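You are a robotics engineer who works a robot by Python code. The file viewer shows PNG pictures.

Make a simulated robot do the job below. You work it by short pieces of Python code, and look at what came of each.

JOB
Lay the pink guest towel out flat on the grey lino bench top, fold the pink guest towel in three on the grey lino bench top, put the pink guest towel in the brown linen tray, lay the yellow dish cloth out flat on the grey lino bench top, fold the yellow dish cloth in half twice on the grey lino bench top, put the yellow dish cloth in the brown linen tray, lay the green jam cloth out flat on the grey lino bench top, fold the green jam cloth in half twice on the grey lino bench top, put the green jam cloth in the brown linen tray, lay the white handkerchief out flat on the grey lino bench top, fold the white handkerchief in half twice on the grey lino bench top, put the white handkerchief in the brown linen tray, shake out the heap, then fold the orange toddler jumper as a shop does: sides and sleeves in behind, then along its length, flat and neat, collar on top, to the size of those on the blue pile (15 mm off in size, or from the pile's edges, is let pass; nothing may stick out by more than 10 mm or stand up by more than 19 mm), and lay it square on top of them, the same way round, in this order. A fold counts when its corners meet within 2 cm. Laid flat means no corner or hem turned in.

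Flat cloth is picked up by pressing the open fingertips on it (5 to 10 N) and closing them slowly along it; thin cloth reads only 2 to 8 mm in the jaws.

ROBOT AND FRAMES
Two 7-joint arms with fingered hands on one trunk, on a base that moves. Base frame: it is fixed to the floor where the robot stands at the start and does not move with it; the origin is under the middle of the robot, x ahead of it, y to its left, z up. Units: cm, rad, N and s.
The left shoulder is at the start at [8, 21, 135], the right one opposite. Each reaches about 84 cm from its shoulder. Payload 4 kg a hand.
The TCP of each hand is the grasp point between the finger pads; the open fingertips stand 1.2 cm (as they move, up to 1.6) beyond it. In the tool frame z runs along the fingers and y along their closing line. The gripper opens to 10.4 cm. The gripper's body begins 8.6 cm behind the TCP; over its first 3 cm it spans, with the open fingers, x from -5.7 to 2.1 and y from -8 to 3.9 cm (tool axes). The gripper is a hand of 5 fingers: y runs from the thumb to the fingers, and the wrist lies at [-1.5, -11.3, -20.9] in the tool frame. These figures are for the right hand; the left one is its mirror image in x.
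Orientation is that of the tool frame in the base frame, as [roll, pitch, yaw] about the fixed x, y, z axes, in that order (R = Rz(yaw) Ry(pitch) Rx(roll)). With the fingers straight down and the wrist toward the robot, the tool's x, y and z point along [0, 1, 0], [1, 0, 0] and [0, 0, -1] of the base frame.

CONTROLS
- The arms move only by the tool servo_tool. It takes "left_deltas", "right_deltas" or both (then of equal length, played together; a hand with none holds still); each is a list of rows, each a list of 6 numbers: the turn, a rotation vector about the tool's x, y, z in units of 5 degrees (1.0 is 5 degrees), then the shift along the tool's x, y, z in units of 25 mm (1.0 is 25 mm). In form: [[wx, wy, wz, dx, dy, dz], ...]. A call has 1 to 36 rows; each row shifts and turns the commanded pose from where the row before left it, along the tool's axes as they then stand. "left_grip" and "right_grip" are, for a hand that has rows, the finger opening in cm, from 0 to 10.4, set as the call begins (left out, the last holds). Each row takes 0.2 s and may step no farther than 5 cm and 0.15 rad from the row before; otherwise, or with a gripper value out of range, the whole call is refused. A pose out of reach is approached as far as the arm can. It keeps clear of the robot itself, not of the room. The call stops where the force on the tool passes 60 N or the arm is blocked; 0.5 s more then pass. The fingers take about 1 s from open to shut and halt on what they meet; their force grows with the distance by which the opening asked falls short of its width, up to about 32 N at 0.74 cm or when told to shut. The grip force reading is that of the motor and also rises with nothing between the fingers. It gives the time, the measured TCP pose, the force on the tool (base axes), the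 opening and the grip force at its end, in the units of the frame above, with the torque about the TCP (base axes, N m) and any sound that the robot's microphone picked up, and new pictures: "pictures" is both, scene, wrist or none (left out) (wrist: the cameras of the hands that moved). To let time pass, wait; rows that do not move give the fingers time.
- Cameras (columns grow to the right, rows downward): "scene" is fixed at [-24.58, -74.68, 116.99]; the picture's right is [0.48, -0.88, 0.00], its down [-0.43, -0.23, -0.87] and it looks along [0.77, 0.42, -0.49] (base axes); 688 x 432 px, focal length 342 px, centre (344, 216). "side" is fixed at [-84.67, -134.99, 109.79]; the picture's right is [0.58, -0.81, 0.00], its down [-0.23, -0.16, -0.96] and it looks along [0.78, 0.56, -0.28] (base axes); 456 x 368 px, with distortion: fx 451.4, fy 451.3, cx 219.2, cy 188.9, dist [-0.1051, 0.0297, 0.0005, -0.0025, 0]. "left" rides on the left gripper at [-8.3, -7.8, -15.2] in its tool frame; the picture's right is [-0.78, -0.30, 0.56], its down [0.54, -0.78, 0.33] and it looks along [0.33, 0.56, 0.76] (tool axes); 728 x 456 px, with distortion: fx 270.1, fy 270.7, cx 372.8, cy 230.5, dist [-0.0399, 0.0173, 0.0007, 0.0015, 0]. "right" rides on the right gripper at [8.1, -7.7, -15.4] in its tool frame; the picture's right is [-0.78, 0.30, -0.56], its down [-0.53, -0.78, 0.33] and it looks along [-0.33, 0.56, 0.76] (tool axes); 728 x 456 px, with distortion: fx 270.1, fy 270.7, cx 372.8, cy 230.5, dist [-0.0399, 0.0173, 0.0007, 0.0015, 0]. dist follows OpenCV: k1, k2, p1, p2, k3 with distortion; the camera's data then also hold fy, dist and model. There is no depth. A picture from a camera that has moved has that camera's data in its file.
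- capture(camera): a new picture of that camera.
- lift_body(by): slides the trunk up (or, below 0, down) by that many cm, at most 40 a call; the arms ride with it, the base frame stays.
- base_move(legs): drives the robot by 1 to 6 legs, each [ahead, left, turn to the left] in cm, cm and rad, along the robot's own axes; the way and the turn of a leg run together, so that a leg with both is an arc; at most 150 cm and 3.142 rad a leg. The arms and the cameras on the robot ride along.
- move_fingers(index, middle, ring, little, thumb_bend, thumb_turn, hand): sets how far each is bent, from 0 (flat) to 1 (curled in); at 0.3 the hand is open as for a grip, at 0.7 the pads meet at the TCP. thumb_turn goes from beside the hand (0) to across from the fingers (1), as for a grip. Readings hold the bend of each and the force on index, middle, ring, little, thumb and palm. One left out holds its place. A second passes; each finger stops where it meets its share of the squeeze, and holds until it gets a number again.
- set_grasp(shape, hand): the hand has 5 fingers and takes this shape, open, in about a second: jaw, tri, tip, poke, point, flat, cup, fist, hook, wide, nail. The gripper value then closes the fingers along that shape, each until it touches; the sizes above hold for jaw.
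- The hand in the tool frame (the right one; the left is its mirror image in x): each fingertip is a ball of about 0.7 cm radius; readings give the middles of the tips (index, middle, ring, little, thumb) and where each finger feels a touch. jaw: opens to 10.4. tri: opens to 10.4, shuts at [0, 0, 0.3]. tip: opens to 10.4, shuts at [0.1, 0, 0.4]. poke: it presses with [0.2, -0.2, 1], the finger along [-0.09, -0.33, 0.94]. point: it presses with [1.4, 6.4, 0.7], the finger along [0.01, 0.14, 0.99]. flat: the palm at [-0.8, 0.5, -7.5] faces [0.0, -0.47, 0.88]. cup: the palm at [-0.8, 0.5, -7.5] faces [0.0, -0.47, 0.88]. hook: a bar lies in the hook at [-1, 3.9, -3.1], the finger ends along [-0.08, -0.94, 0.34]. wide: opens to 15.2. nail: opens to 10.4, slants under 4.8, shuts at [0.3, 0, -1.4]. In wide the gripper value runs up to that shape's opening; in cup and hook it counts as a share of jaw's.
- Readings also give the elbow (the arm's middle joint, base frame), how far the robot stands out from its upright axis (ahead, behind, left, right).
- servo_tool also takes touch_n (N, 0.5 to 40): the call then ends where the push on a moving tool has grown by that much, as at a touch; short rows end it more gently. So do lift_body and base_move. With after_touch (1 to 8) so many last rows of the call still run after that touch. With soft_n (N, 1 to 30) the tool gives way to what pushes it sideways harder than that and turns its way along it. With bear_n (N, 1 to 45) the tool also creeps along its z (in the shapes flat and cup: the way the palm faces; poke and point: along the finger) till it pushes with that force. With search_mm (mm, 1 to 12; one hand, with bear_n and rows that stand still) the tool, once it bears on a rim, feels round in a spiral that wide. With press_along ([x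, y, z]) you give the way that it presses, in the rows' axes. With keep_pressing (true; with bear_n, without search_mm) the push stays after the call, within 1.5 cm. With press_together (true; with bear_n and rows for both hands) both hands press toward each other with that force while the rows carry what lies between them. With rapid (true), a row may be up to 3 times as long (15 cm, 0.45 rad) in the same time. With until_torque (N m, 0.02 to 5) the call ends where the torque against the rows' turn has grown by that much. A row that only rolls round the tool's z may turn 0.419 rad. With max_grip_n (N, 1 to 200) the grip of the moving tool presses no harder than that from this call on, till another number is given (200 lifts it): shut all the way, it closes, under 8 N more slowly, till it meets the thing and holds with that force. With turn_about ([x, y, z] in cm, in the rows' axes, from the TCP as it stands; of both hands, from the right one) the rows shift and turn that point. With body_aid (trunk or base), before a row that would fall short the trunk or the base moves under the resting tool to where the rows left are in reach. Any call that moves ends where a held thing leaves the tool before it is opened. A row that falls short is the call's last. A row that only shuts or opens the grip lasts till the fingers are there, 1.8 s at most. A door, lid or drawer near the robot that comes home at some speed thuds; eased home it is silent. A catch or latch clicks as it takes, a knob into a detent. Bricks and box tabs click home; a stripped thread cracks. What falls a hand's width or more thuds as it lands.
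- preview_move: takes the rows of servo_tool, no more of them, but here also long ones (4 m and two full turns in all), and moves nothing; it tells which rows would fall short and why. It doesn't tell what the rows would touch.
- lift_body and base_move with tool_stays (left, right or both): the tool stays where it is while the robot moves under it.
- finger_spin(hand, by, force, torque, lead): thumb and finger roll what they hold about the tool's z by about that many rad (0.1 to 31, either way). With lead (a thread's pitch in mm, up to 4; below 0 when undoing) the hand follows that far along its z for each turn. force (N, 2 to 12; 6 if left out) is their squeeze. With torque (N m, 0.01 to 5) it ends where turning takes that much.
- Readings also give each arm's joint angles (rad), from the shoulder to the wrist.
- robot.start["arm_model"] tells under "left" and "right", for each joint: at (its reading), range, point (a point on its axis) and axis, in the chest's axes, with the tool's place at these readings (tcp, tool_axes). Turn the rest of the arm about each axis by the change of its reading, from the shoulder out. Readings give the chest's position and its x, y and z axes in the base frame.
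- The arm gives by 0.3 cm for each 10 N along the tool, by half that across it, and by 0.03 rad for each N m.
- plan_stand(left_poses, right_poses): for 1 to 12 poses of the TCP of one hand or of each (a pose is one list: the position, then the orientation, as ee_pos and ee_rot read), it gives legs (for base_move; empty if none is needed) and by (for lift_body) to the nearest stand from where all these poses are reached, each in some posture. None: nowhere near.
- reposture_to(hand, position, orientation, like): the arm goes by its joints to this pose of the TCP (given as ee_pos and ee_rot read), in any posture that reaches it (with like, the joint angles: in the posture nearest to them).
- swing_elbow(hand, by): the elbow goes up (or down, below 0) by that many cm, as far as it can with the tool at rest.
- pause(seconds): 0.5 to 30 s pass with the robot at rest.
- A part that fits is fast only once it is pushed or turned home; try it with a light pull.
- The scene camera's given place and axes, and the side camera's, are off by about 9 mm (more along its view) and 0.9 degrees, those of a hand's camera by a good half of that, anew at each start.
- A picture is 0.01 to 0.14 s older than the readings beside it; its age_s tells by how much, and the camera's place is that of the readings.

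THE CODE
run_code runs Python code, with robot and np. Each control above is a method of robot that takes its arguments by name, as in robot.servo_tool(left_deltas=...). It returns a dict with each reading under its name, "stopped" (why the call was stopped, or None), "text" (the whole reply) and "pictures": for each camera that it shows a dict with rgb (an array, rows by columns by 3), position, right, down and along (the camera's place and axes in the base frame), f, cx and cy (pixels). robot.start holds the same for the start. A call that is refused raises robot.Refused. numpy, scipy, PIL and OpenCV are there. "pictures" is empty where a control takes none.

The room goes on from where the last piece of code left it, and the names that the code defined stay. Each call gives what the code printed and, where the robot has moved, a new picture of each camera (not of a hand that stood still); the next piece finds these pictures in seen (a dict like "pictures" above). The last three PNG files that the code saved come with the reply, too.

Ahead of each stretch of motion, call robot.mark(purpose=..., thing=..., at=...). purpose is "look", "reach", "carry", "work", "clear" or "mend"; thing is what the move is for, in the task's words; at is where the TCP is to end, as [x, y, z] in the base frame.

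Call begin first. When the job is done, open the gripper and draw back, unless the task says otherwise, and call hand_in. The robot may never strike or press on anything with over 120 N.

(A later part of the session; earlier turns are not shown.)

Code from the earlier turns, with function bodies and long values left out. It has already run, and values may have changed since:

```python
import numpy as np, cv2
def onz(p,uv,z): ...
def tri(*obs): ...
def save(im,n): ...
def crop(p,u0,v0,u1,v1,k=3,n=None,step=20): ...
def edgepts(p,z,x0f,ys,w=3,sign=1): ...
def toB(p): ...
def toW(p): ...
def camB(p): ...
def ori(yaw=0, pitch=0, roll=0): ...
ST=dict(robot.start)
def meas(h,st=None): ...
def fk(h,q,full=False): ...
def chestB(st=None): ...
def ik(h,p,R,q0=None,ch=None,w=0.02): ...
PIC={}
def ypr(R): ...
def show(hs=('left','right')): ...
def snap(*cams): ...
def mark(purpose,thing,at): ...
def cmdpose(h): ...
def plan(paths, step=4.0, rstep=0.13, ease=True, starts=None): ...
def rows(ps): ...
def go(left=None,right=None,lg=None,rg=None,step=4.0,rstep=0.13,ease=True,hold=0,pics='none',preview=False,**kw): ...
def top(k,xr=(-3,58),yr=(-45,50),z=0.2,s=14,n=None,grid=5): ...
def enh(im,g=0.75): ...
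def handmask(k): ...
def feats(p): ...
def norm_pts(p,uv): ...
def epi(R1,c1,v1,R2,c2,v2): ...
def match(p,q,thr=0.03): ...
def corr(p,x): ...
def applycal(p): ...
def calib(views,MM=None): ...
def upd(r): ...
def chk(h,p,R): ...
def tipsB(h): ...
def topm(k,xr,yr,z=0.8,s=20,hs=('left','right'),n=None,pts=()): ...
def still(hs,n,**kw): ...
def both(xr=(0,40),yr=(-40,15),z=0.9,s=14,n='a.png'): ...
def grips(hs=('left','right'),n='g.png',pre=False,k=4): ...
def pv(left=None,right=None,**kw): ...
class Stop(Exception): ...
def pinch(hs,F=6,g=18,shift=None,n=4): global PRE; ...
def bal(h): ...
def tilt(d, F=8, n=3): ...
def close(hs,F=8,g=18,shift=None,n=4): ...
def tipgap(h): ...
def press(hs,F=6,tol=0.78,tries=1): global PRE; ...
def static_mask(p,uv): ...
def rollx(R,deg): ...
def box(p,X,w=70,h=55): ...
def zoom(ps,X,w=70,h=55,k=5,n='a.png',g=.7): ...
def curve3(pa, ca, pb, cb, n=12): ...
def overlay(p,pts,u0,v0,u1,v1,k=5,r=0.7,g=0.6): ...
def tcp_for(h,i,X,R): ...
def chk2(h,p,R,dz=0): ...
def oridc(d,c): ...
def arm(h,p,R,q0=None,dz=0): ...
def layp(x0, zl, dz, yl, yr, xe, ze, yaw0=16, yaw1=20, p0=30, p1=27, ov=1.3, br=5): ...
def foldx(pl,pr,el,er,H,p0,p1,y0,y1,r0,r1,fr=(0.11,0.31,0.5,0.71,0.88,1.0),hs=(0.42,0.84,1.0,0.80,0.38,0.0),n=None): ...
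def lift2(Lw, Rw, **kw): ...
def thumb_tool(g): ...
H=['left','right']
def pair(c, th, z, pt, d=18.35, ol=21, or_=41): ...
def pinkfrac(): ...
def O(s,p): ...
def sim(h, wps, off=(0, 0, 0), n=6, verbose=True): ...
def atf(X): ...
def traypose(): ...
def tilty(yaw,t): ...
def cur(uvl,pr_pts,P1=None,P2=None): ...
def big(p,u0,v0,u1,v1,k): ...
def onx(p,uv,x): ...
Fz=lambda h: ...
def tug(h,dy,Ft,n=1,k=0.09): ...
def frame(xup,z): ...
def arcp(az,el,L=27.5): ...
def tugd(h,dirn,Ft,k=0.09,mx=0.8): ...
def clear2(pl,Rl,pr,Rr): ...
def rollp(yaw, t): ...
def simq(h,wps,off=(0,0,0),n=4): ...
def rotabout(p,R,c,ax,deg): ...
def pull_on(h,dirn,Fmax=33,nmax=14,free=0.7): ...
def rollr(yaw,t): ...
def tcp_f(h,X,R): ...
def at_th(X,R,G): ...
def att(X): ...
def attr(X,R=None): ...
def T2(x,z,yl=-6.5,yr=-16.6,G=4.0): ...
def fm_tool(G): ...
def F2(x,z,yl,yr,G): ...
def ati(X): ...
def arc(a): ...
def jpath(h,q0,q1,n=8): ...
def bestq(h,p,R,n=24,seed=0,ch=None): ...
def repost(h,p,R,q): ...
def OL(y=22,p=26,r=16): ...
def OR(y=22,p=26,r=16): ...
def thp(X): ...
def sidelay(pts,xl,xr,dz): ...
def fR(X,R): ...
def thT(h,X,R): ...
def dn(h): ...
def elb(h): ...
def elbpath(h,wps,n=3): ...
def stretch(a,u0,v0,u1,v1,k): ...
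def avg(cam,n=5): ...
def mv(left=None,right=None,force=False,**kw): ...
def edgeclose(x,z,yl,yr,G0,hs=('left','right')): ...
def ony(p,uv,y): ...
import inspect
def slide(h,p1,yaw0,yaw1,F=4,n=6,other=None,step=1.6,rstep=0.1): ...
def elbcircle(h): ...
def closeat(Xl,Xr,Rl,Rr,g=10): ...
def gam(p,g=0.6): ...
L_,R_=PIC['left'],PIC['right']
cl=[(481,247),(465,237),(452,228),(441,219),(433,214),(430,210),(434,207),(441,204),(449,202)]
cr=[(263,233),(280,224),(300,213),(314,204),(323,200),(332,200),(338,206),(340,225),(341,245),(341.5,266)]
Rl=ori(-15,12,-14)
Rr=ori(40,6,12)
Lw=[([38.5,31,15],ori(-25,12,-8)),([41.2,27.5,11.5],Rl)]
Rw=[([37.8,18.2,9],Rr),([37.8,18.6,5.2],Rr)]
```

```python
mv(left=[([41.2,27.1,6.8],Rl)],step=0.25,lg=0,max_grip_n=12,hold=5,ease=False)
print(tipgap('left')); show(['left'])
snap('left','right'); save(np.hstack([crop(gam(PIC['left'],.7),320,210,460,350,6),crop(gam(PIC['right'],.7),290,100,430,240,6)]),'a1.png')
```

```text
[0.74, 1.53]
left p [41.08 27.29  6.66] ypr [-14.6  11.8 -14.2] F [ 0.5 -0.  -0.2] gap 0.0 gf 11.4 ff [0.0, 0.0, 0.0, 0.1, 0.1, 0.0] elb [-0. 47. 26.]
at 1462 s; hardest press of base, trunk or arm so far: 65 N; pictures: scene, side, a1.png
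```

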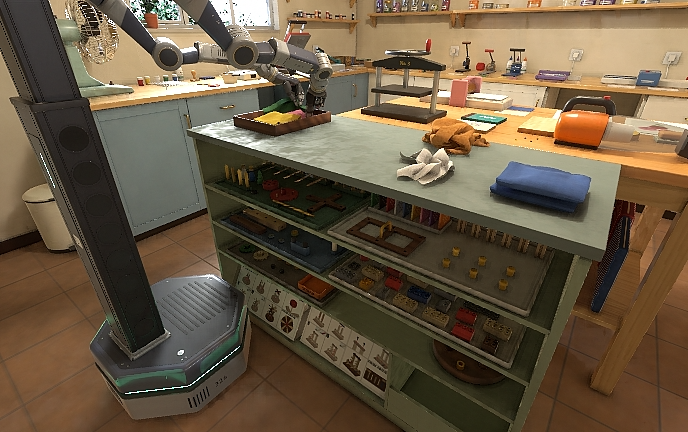

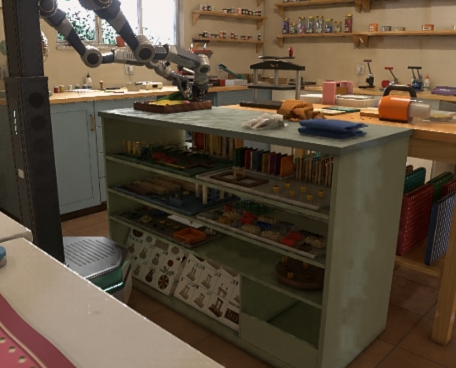

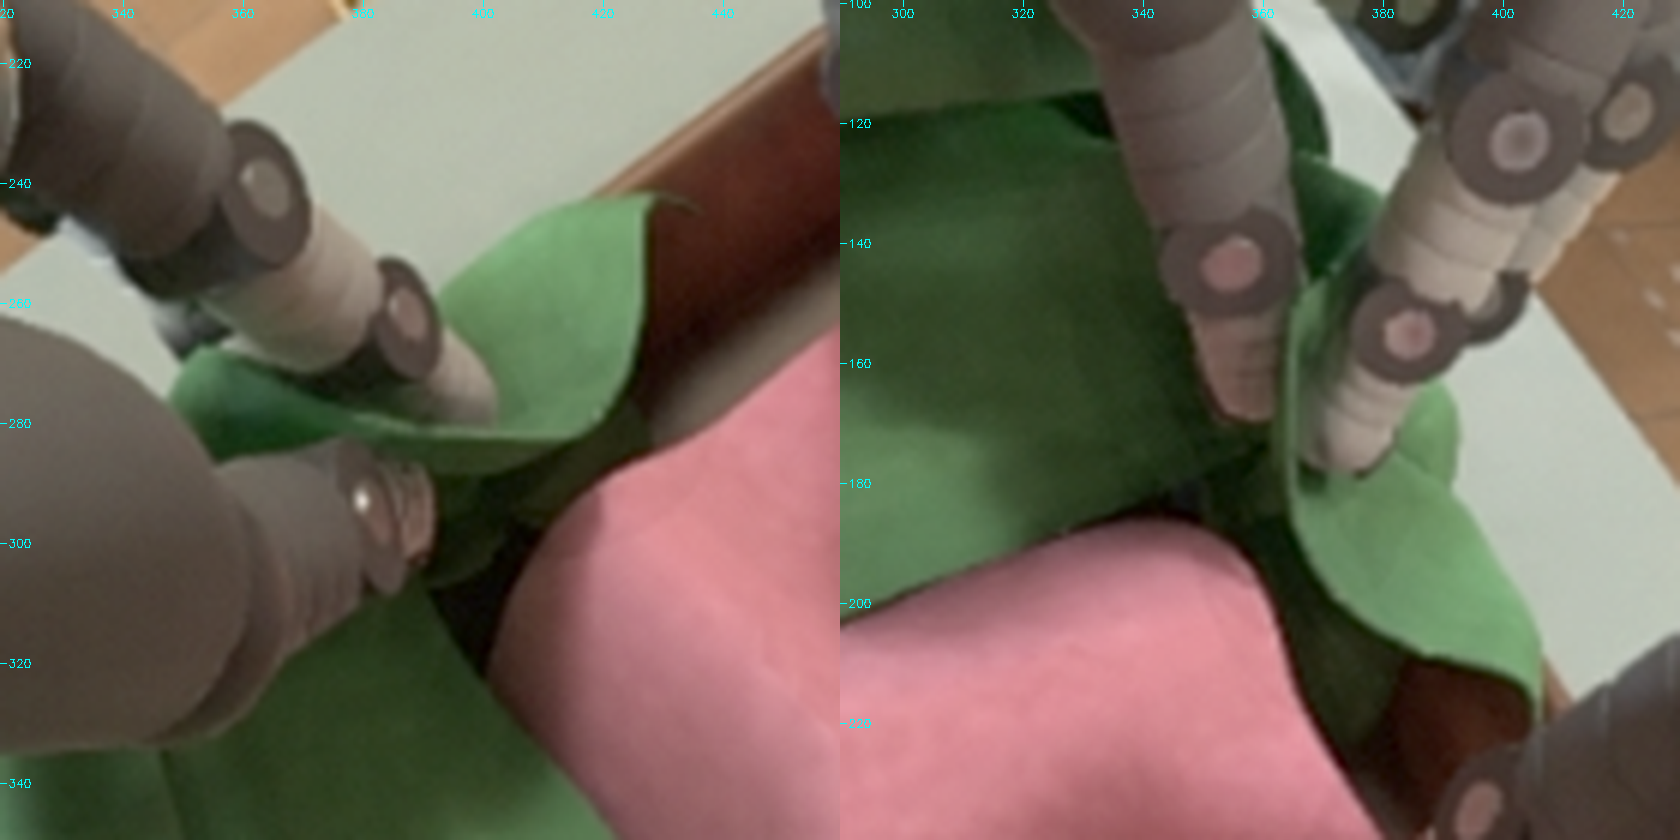

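```python
mark('work','green jam cloth',[41,27,14])
still(['right'],7,bear_n=34,keep_pressing=True,press_along=dn('right')); show(['right'])
mv(left=[([41.8,26.0,7.6],Rl)],step=0.6,lg=0,max_grip_n=14,hold=1); print(Fz('left').round(1),tipgap('left'))
T=pull_on('left',[-0.14,0.29,0.95],Fmax=26,nmax=12)
snap('left','right'); save(np.vstack([gam(PIC['left'],.7)['rgb'],gam(PIC['right'],.7)['rgb']]),'a1.png')
```

```text
right p [38.31 18.45  3.4 ] ypr [39.7  6.8 11.7] F [-7.9  0.8 33.7] gap 0.03 gf 10.4 ff [0.0, 0.0, 0.0, 0.1, 0.2, 0.2] elb [ 3. 11. 30.]
[-0.5 -0.2 -0.6] [0.63, 1.53]
1467.3 [42.12 26.04  8.11] [ 0.  -0.1 -0.8] hold [-4.  1. 32.] [0.63, 1.53] None
1468.5 [41.91 26.35  8.77] [ 0.4 -0.  -1.1] hold [-4.  1. 33.] [0.63, 1.56] None
1469.7 [41.89 26.57  9.2 ] [ 1.4 -0.1 -5.1] hold [-5.  0. 34.] [0.63, 1.56] None
1470.9 [41.85 26.77  9.6 ] [ 2.7 -2.  -7.5] hold [-4.  1. 34.] [0.49, 1.42] None
1472.1 [41.77 26.88  9.85] [  3.5  -2.9 -10.7] hold [-5.  1. 34.] [0.49, 1.42] None
1473.5 [41.66 26.95 10.1 ] [  2.8  -4.  -11.6] hold [-3.  1. 36.] [0.43, 1.4] None
1475.1 [41.75 26.99 10.52] [  2.8  -3.2 -12.1] hold [-4.  3. 36.] [0.28, 1.25] None
  creeping
at 1475 s; hardest press of base, trunk or arm so far: 65 N; pictures: scene, right, left, side, a1.png
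```

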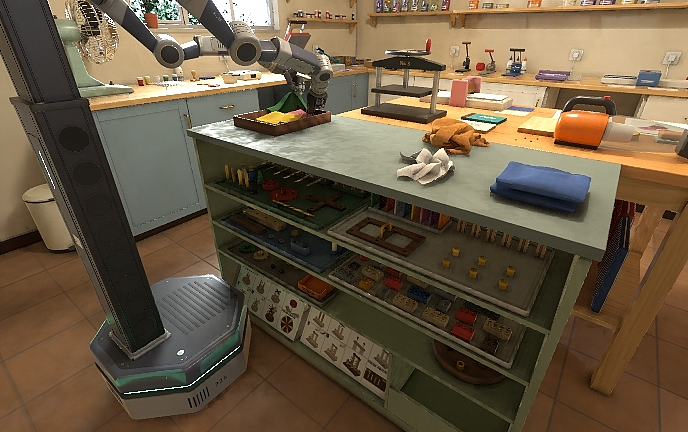

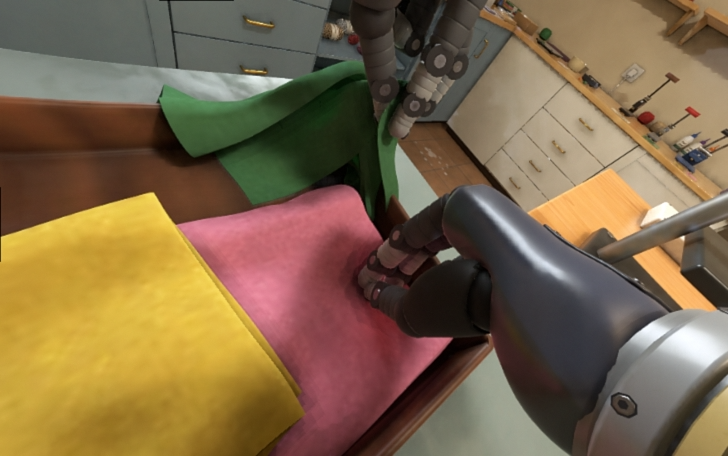

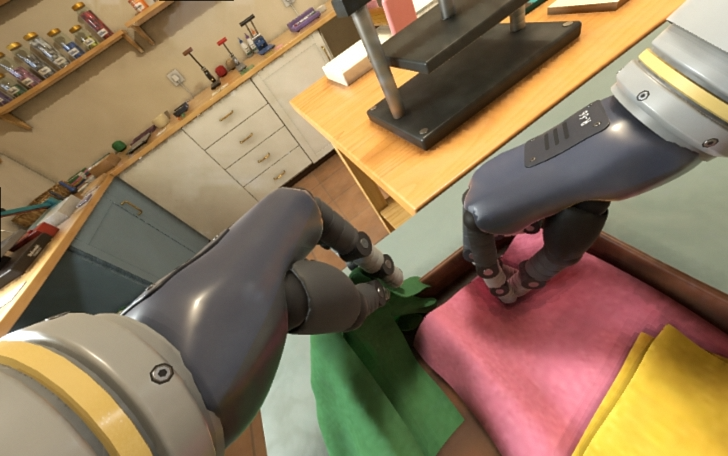

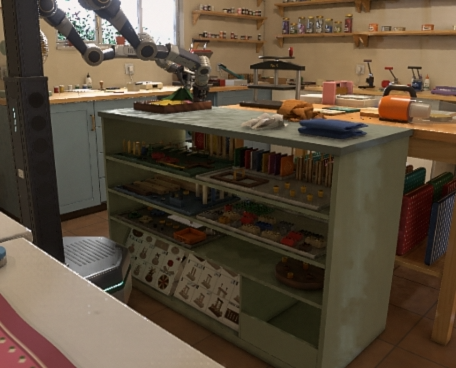

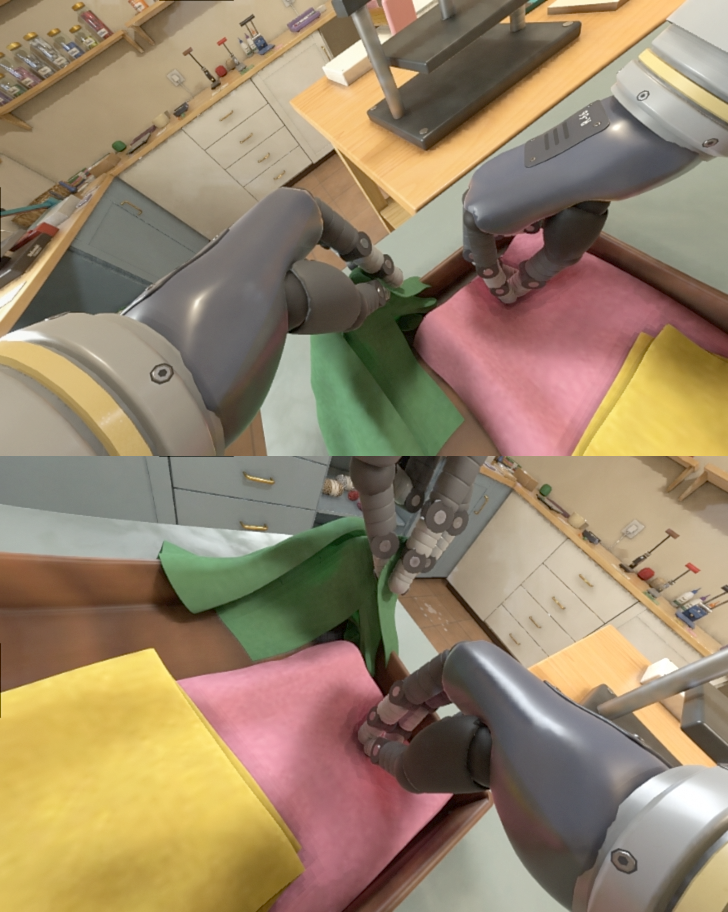

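```python
save(np.hstack([crop(gam(PIC['left'],.6),330,220,470,380,6),crop(gam(PIC['right'],.6),300,70,440,230,6)]),'a1.png')
```

```text
at 1475 s; hardest press of base, trunk or arm so far: 65 N; pictures: a1.png
```

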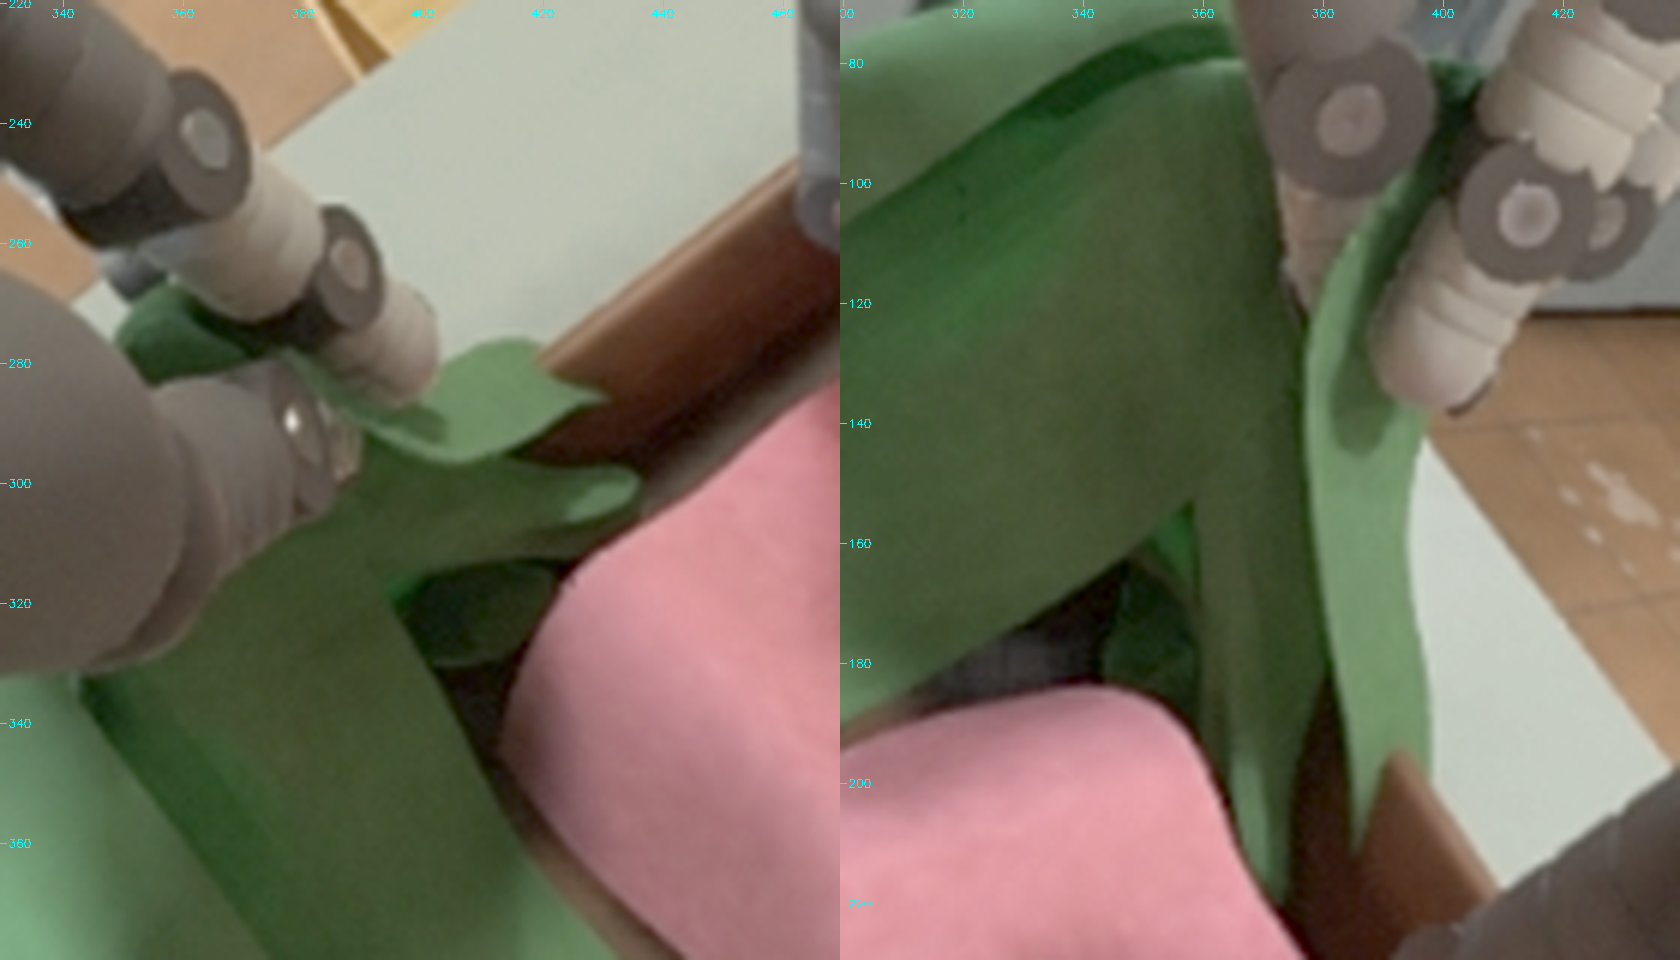

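```python
still(['left'],2,left_grip=0,max_grip_n=15.5)
for i in range(5):
    T=tugd('left',[-0.14,0.29,0.95],30,k=0.06,mx=0.55)
    if T<6 or T>26 or ST['stopped']: break
snap('left','right')
save(np.hstack([crop(gam(PIC['left'],.6),330,220,470,380,6),crop(gam(PIC['right'],.6),300,50,440,210,6)]),'a1.png')
```

```text
1477.7 [41.63 27.15 11.12] [  2.6  -2.7 -12.8] hold [-3.  2. 34.] [-0.08, 1.12] None
1479.2 [41.49 27.41 12.29] [ 0.2 -0.5  0.5] hold [ 1.  2. 33.] [-0.02, 1.12] None
at 1481 s; hardest press of base, trunk or arm so far: 65 N; pictures: scene, left, side, a1.png
```

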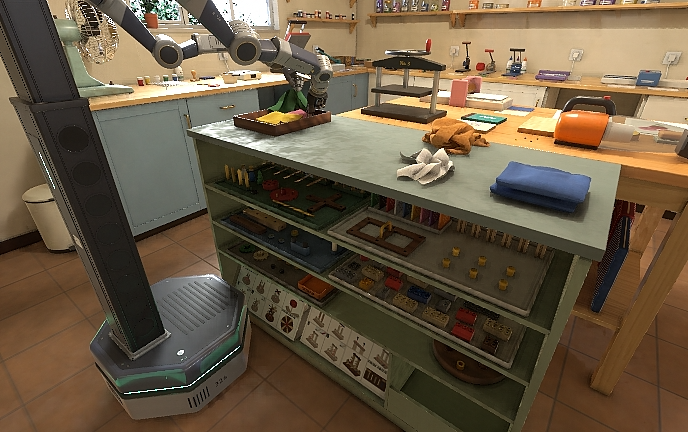

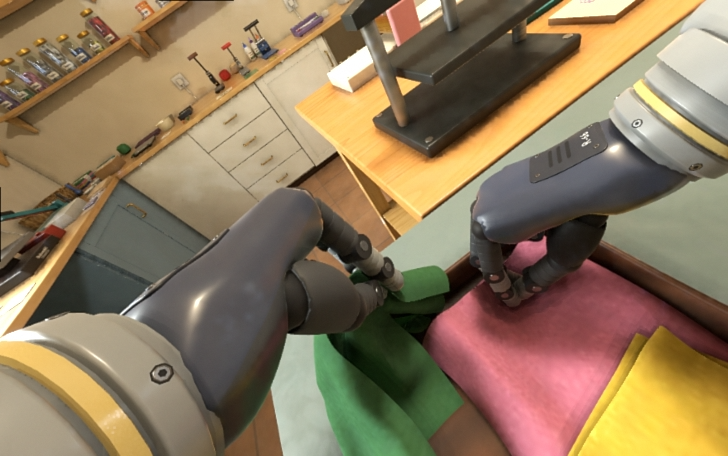

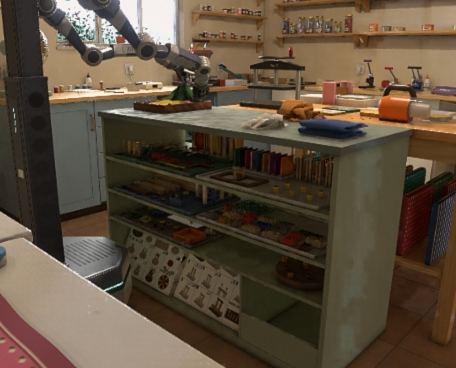

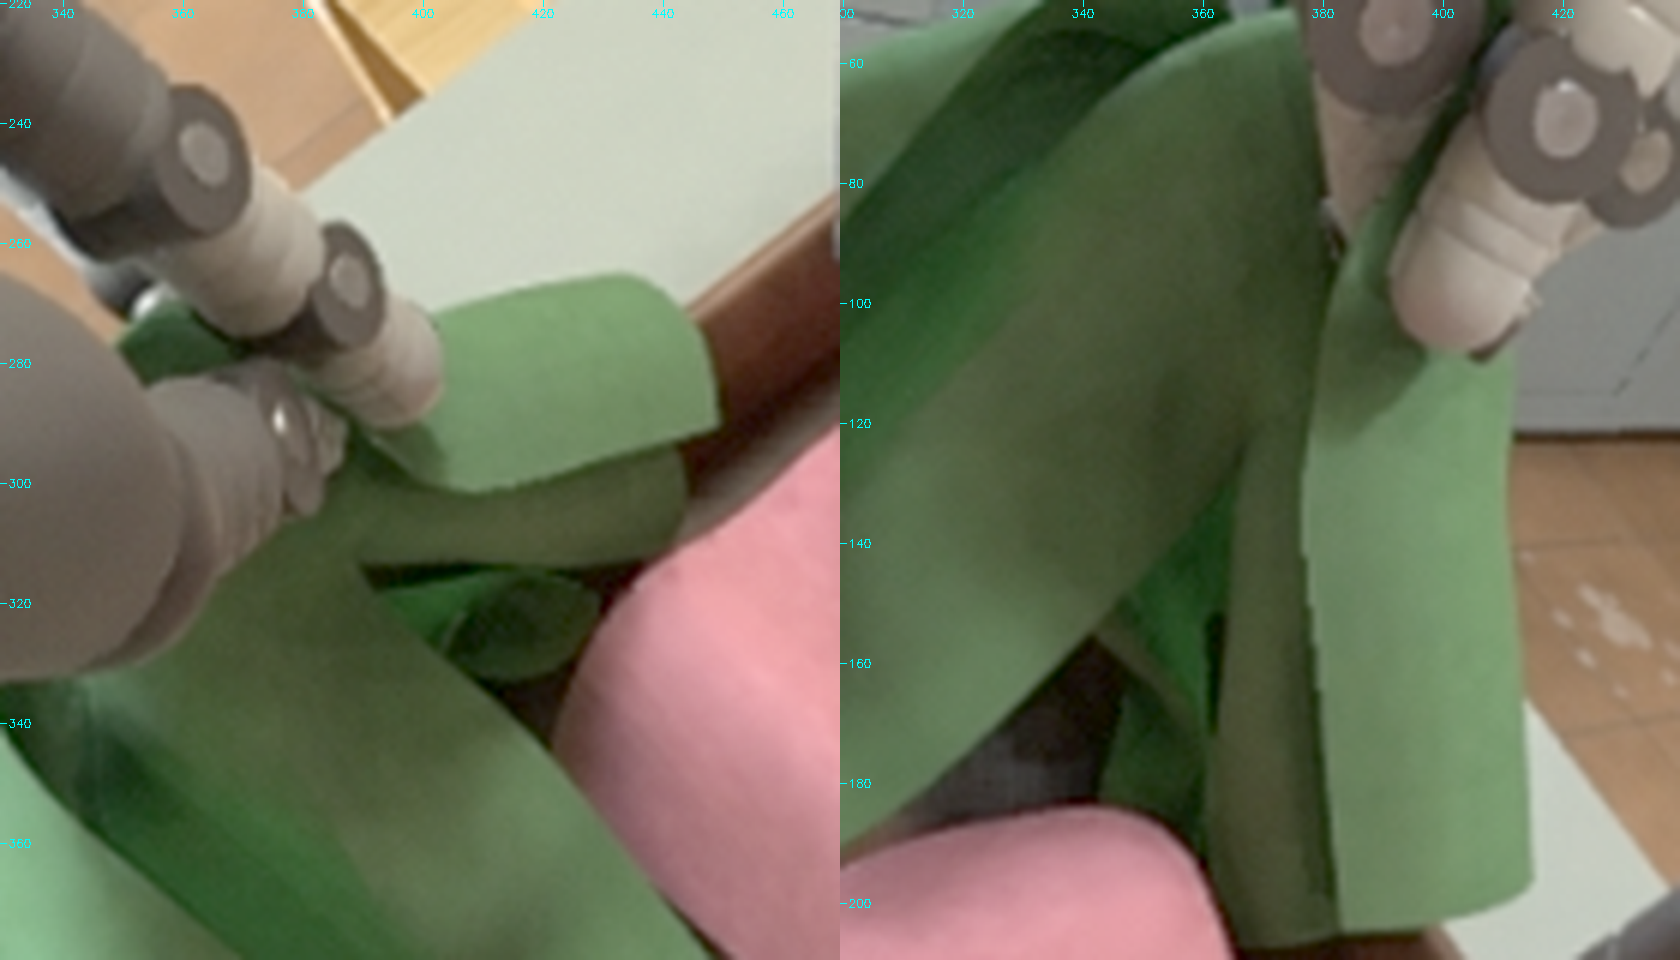

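```python
r=mv(left=[([40.5,29,17],Rl),([39,30,23],Rl)],step=1.5,touch_n=6,lg=0,max_grip_n=13); show(['left']); print(tipgap('left'))
snap('left','right'); save(np.vstack([gam(PIC['left'],.7)['rgb'],gam(PIC['right'],.7)['rgb']]),'a1.png')
```

```text
stopped: stopped in row 6 (left hand): the force on the tool changed by as much as was asked; the commanded pose now lies on the row's line, as far along as the tool got
left p [40.12 29.38 18.31] ypr [-15.2  11.8 -13.8] F [-0.1 -0.  -3.6] gap 0.0 gf 13.1 ff [0.0, 0.0, 0.0, 0.1, 0.1, 0.0] elb [ 0. 49. 27.]
STOPPED stopped in row 6 (left hand): the force on the tool changed by as much as was asked; the commanded pose now lies on the row's line, as far along as the tool got
[-0.02, 1.4]
at 1491 s; hardest press of base, trunk or arm so far: 65 N; pictures: scene, left, side, a1.png
```

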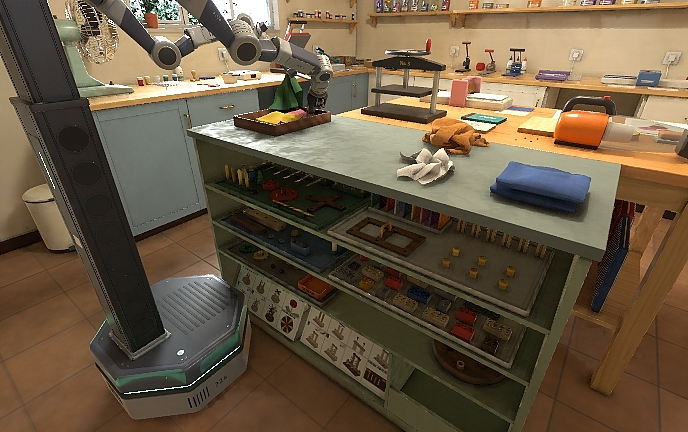

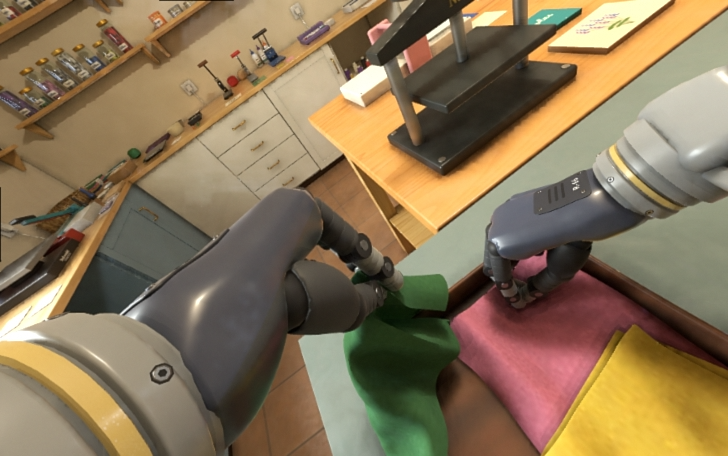

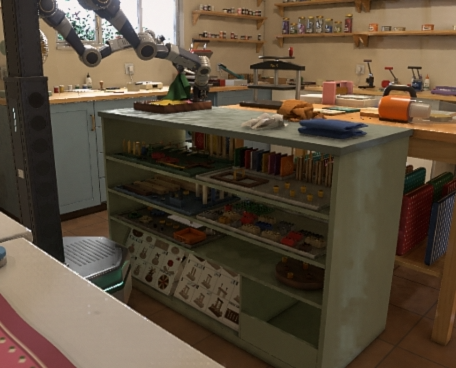

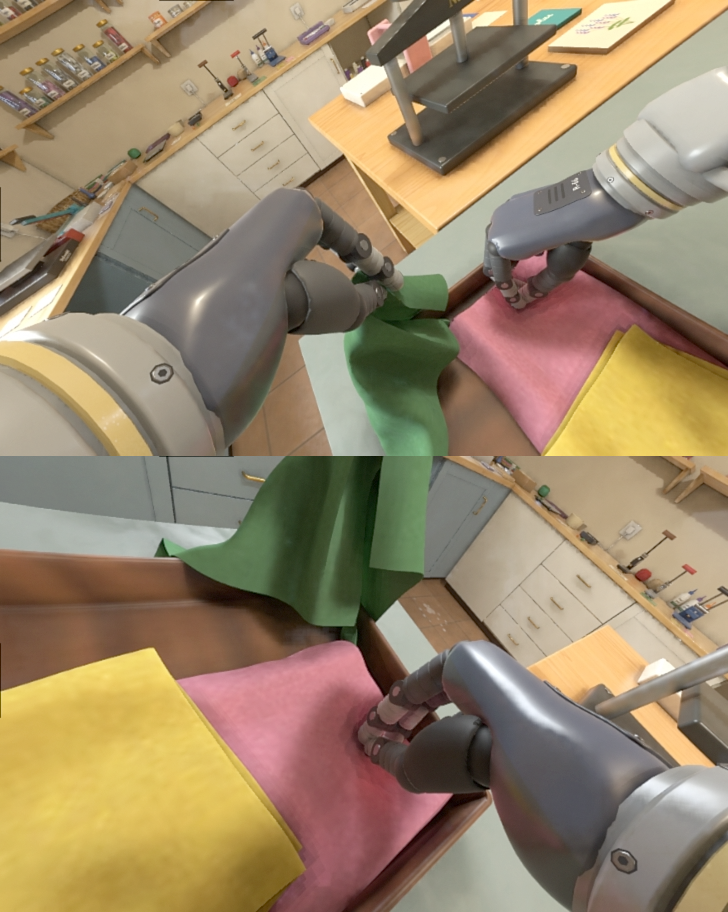

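```python
still(['left'],1,left_grip=0,max_grip_n=15.5)
Tp=0
for i in range(8):
    T=tugd('left',[-0.1,0.1,0.99],22,k=0.06,mx=0.55)
    if T<Tp-5 or T>16.5 or ST['stopped']: break
    Tp=T
snap('left','right')
save(np.hstack([crop(gam(PIC['left'],.6),330,220,490,380,5),crop(gam(PIC['right'],.6),280,50,440,210,5)]),'a1.png')
```

```text
1495.4 [40.13 29.48 18.69] [ 1.5 -0.5 -4.8] hold [-1. -0. 34.] [-0.18, 1.28] None
1496.6 [40.15 29.59 19.46] [-0.2 -0.1 -0.3] hold [ 1.  1. 34.] [-0.18, 1.28] None
1497.9 [40.15 29.64 20.04] [0.6 0.2 0.3] hold [-1.  0. 34.] [-0.18, 1.28] None
1499.1 [40.05 29.52 20.57] [0.6 0.2 0.2] hold [-0.  0. 33.] [-0.18, 1.28] None
1500.3 [39.85 29.59 21.12] [-0.3  0.2 -0.7] hold [-1.  0. 33.] [-0.18, 1.28] None
1501.6 [39.9  29.68 21.63] [-0.   0.3  0.4] hold [ 0. -0. 34.] [-0.18, 1.28] None
1502.9 [39.86 29.64 22.1 ] [-0.1 -0.  -0.5] hold [ 0. -1. 35.] [-0.18, 1.28] None
1504.1 [39.71 29.9  22.59] [ 0.1 -0.5 -1. ] hold [-1.  1. 35.] [-0.18, 1.28] None
at 1505 s; hardest press of base, trunk or arm so far: 65 N; pictures: scene, left, side, a1.png
```

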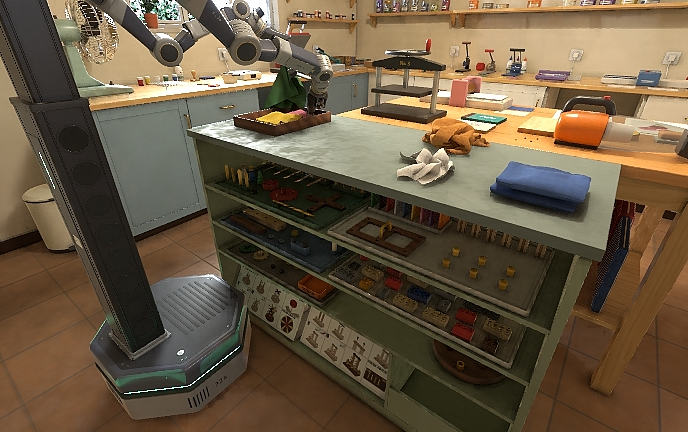

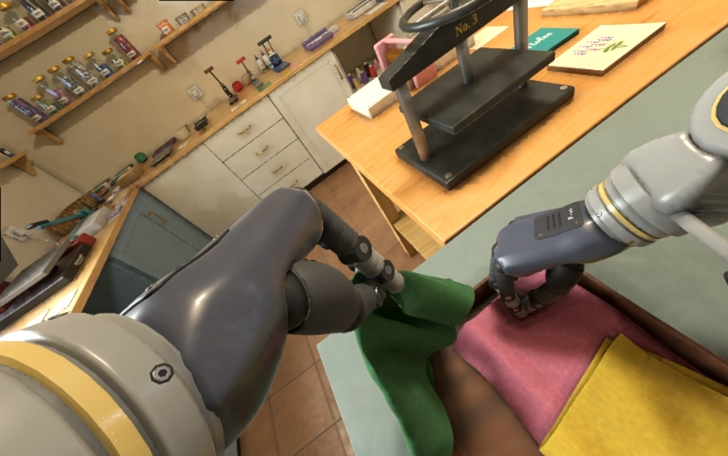

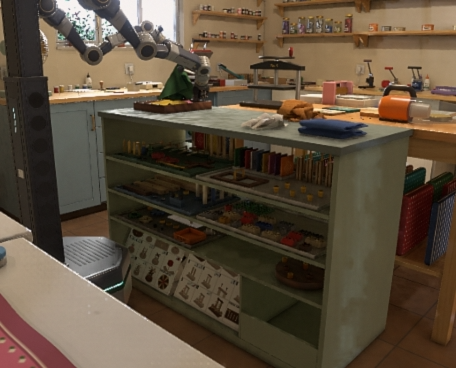

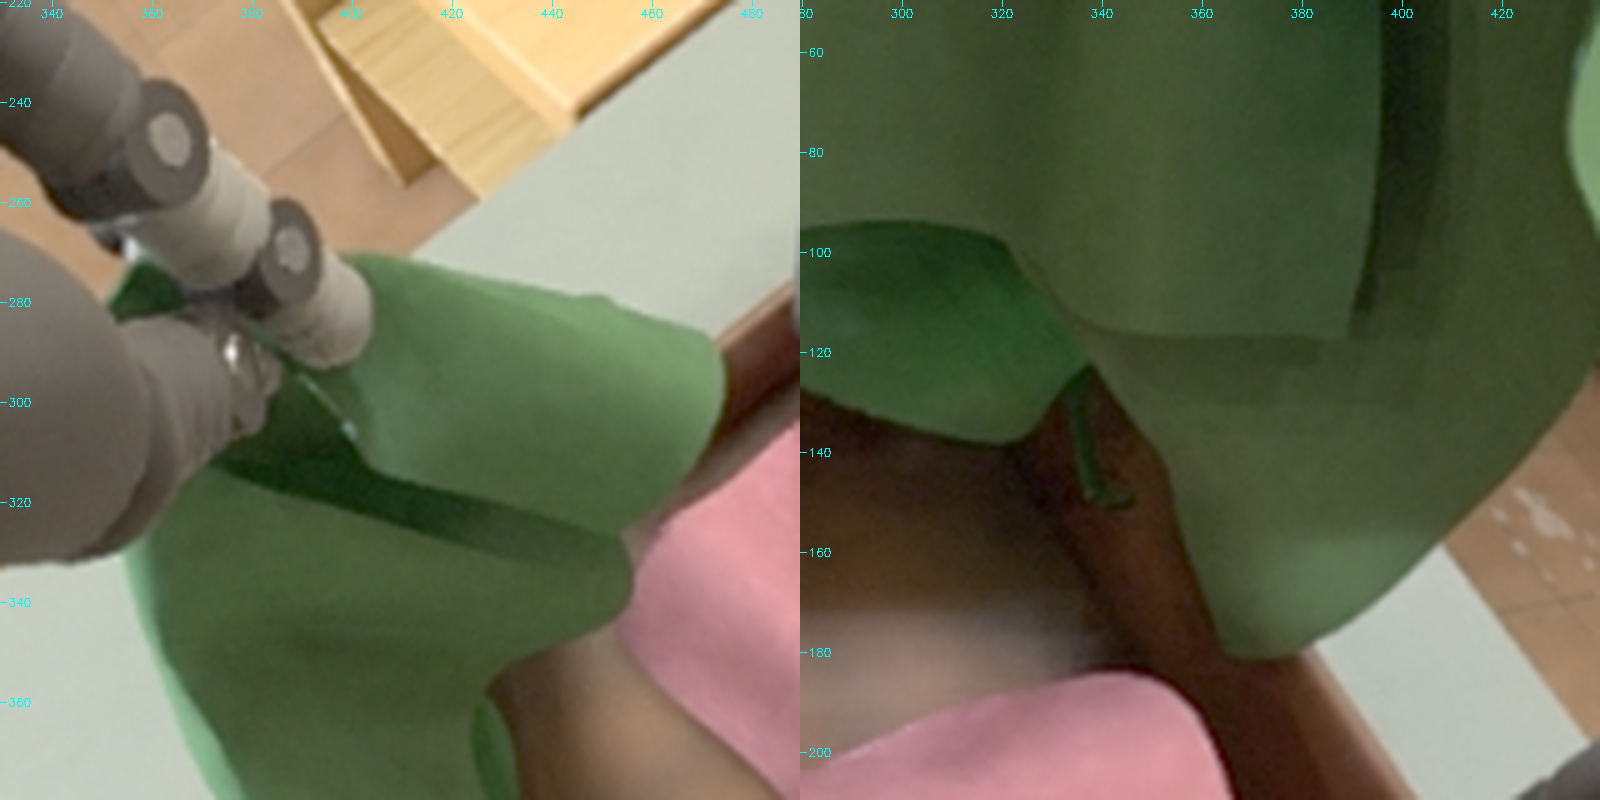

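```python
r=mv(left=[([40,32,28],Rl),([38,32,35],ori(-15,18,-10))],step=2,touch_n=5); show(['left']); print(tipgap('left'))
snap('left','right'); save(np.vstack([gam(PIC['left'],.7)['rgb'],gam(PIC['right'],.7)['rgb']]),'a1.png')
```

```text
stopped: stopped in row 4 (left hand): the force on the tool changed by as much as was asked; the commanded pose now lies on the row's line, as far along as the tool got
left p [40.03 31.83 27.89] ypr [-15.1  12.6 -13.9] F [0.6 0.5 0.2] gap 0.0 gf 15.7 ff [0.1, 0.0, 0.0, 0.0, 0.0, 0.1] elb [ 3. 50. 29.]
STOPPED stopped in row 4 (left hand): the force on the tool changed by as much as was asked; the commanded pose now lies on the row's line, as far along as the tool got
[-0.29, 1.31]
at 1509 s; hardest press of base, trunk or arm so far: 65 N; pictures: scene, left, side, a1.png
```

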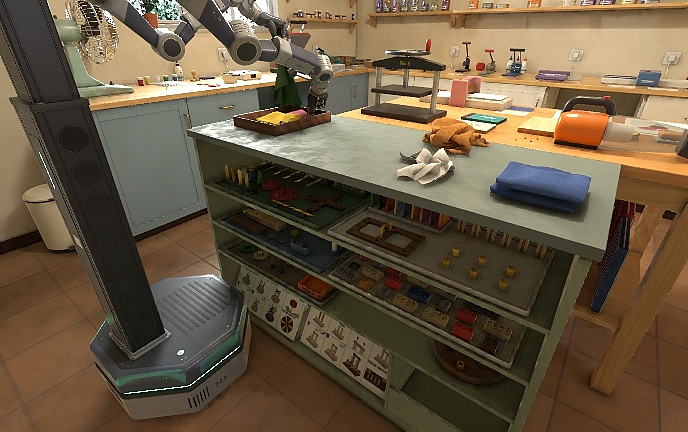

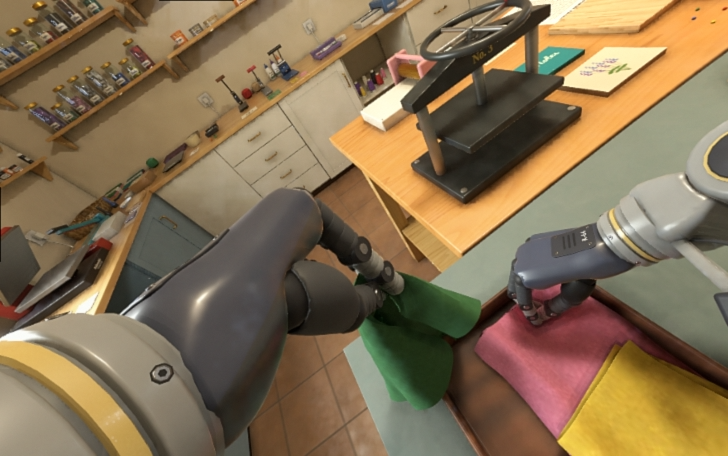

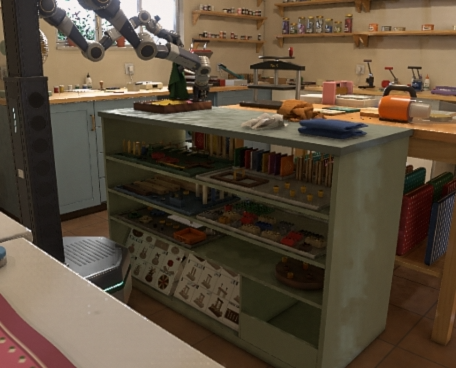

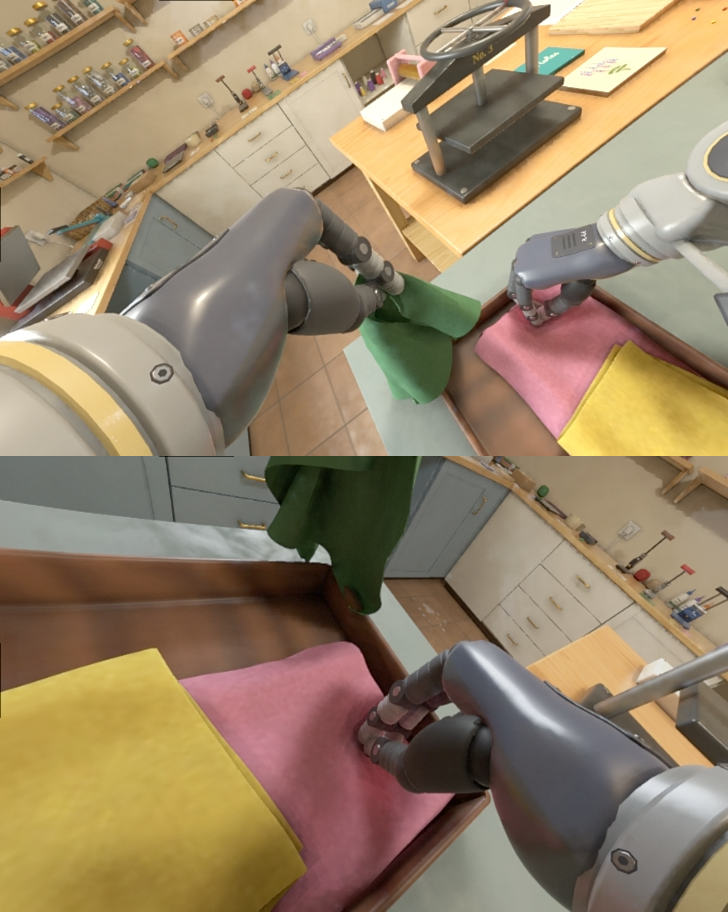

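```python
r=mv(left=[([38,32,34],ori(-15,18,-10))],step=2,touch_n=5,lg=0,max_grip_n=11); show(['left']); print(tipgap('left'))
snap('left','right'); save(np.vstack([gam(PIC['left'],.7)['rgb'],gam(PIC['right'],.7)['rgb']]),'a1.png')
```

```text
left p [38.17 32.05 33.93] ypr [-14.7  17.8 -10.1] F [ 0.9 -0.8 -0.4] gap 0.0 gf 10.7 ff [0.0, 0.0, 0.0, 0.0, 0.0, 0.1] elb [ 3. 50. 29.]
[-0.22, 1.44]
at 1515 s; hardest press of base, trunk or arm so far: 65 N; pictures: scene, left, side, a1.png
```

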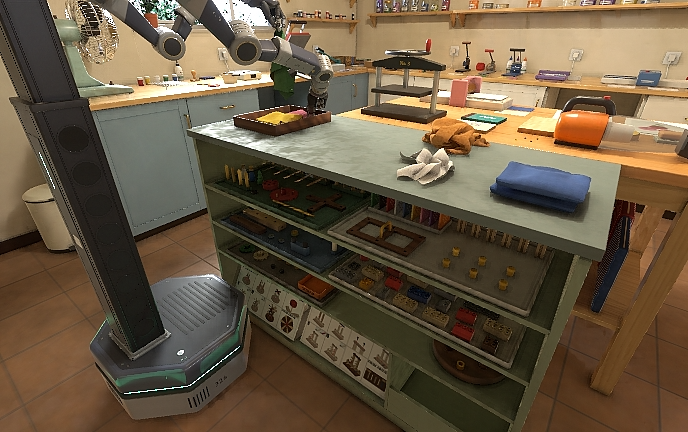

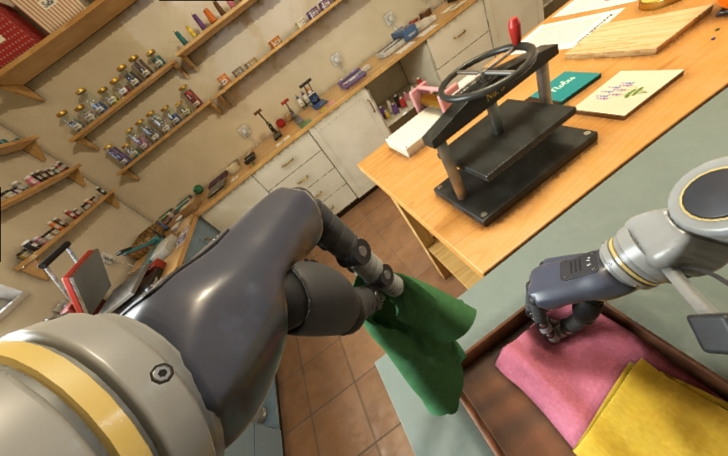

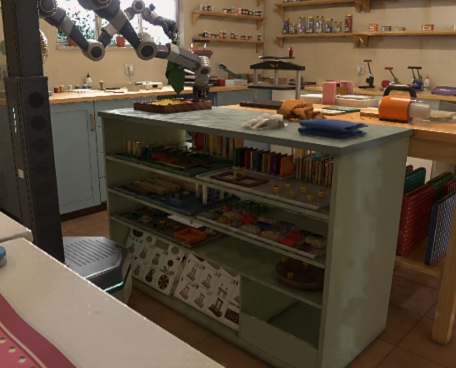

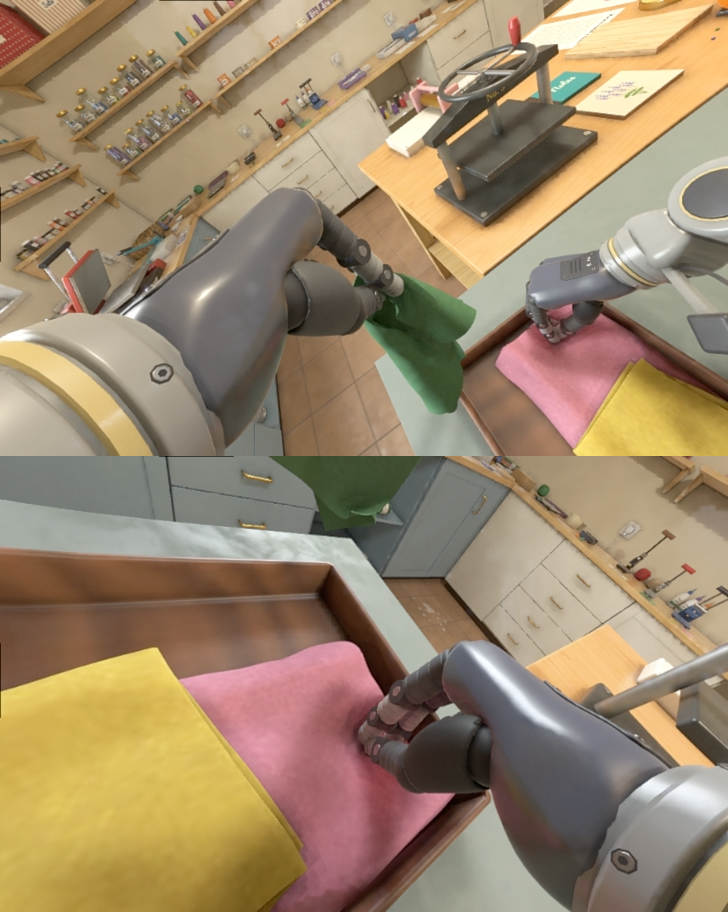

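```python
mark('carry','green jam cloth',[22,-4,38])
mv(right=[([37.5,18,8],ori(40,6,12)),([30,15,17],rollr(35,30)),([24,15,22],rollr(35,50))],left=[([36,33,35.5],ori(-15,18,-10)),([33,34,37],ori(-15,18,-10)),([30,35,38],ori(-15,18,-10))],step=4,rg=3)
r=upd(robot.base_move(legs=[[-8,-39,0]])); print(r['stopped'],chestB()[0].round(1)); show(H)
upd(robot.pause(seconds=1.0))
snap('left','right','scene','side'); save(np.vstack([gam(PIC['left'],.7)['rgb'],gam(PIC['right'],.7)['rgb']]),'a1.png')
```

```text
!! right off by 0.84 | []
None [-36.5  -9.7  48.3]
left p [21.81 -4.53 38.05] ypr [-15.4  18.   -9.6] F [-0.2 -0.6 -0.1] gap 0.0 gf 11.0 ff [0.1, 0.0, 0.0, 0.0, 0.1, 0.1] elb [-7. 12. 28.]
right p [ 15.41 -24.49  21.21] ypr [34.8 -1.1 50.6] F [-0.3 -0.5  0.6] gap 2.97 gf 0.1 ff [0.0, 0.0, 0.0, 0.0, 0.0, 0.0] elb [ -8. -29.  26.]
at 1525 s; hardest press of base, trunk or arm so far: 65 N; pictures: scene, right, left, side, a1.png
```

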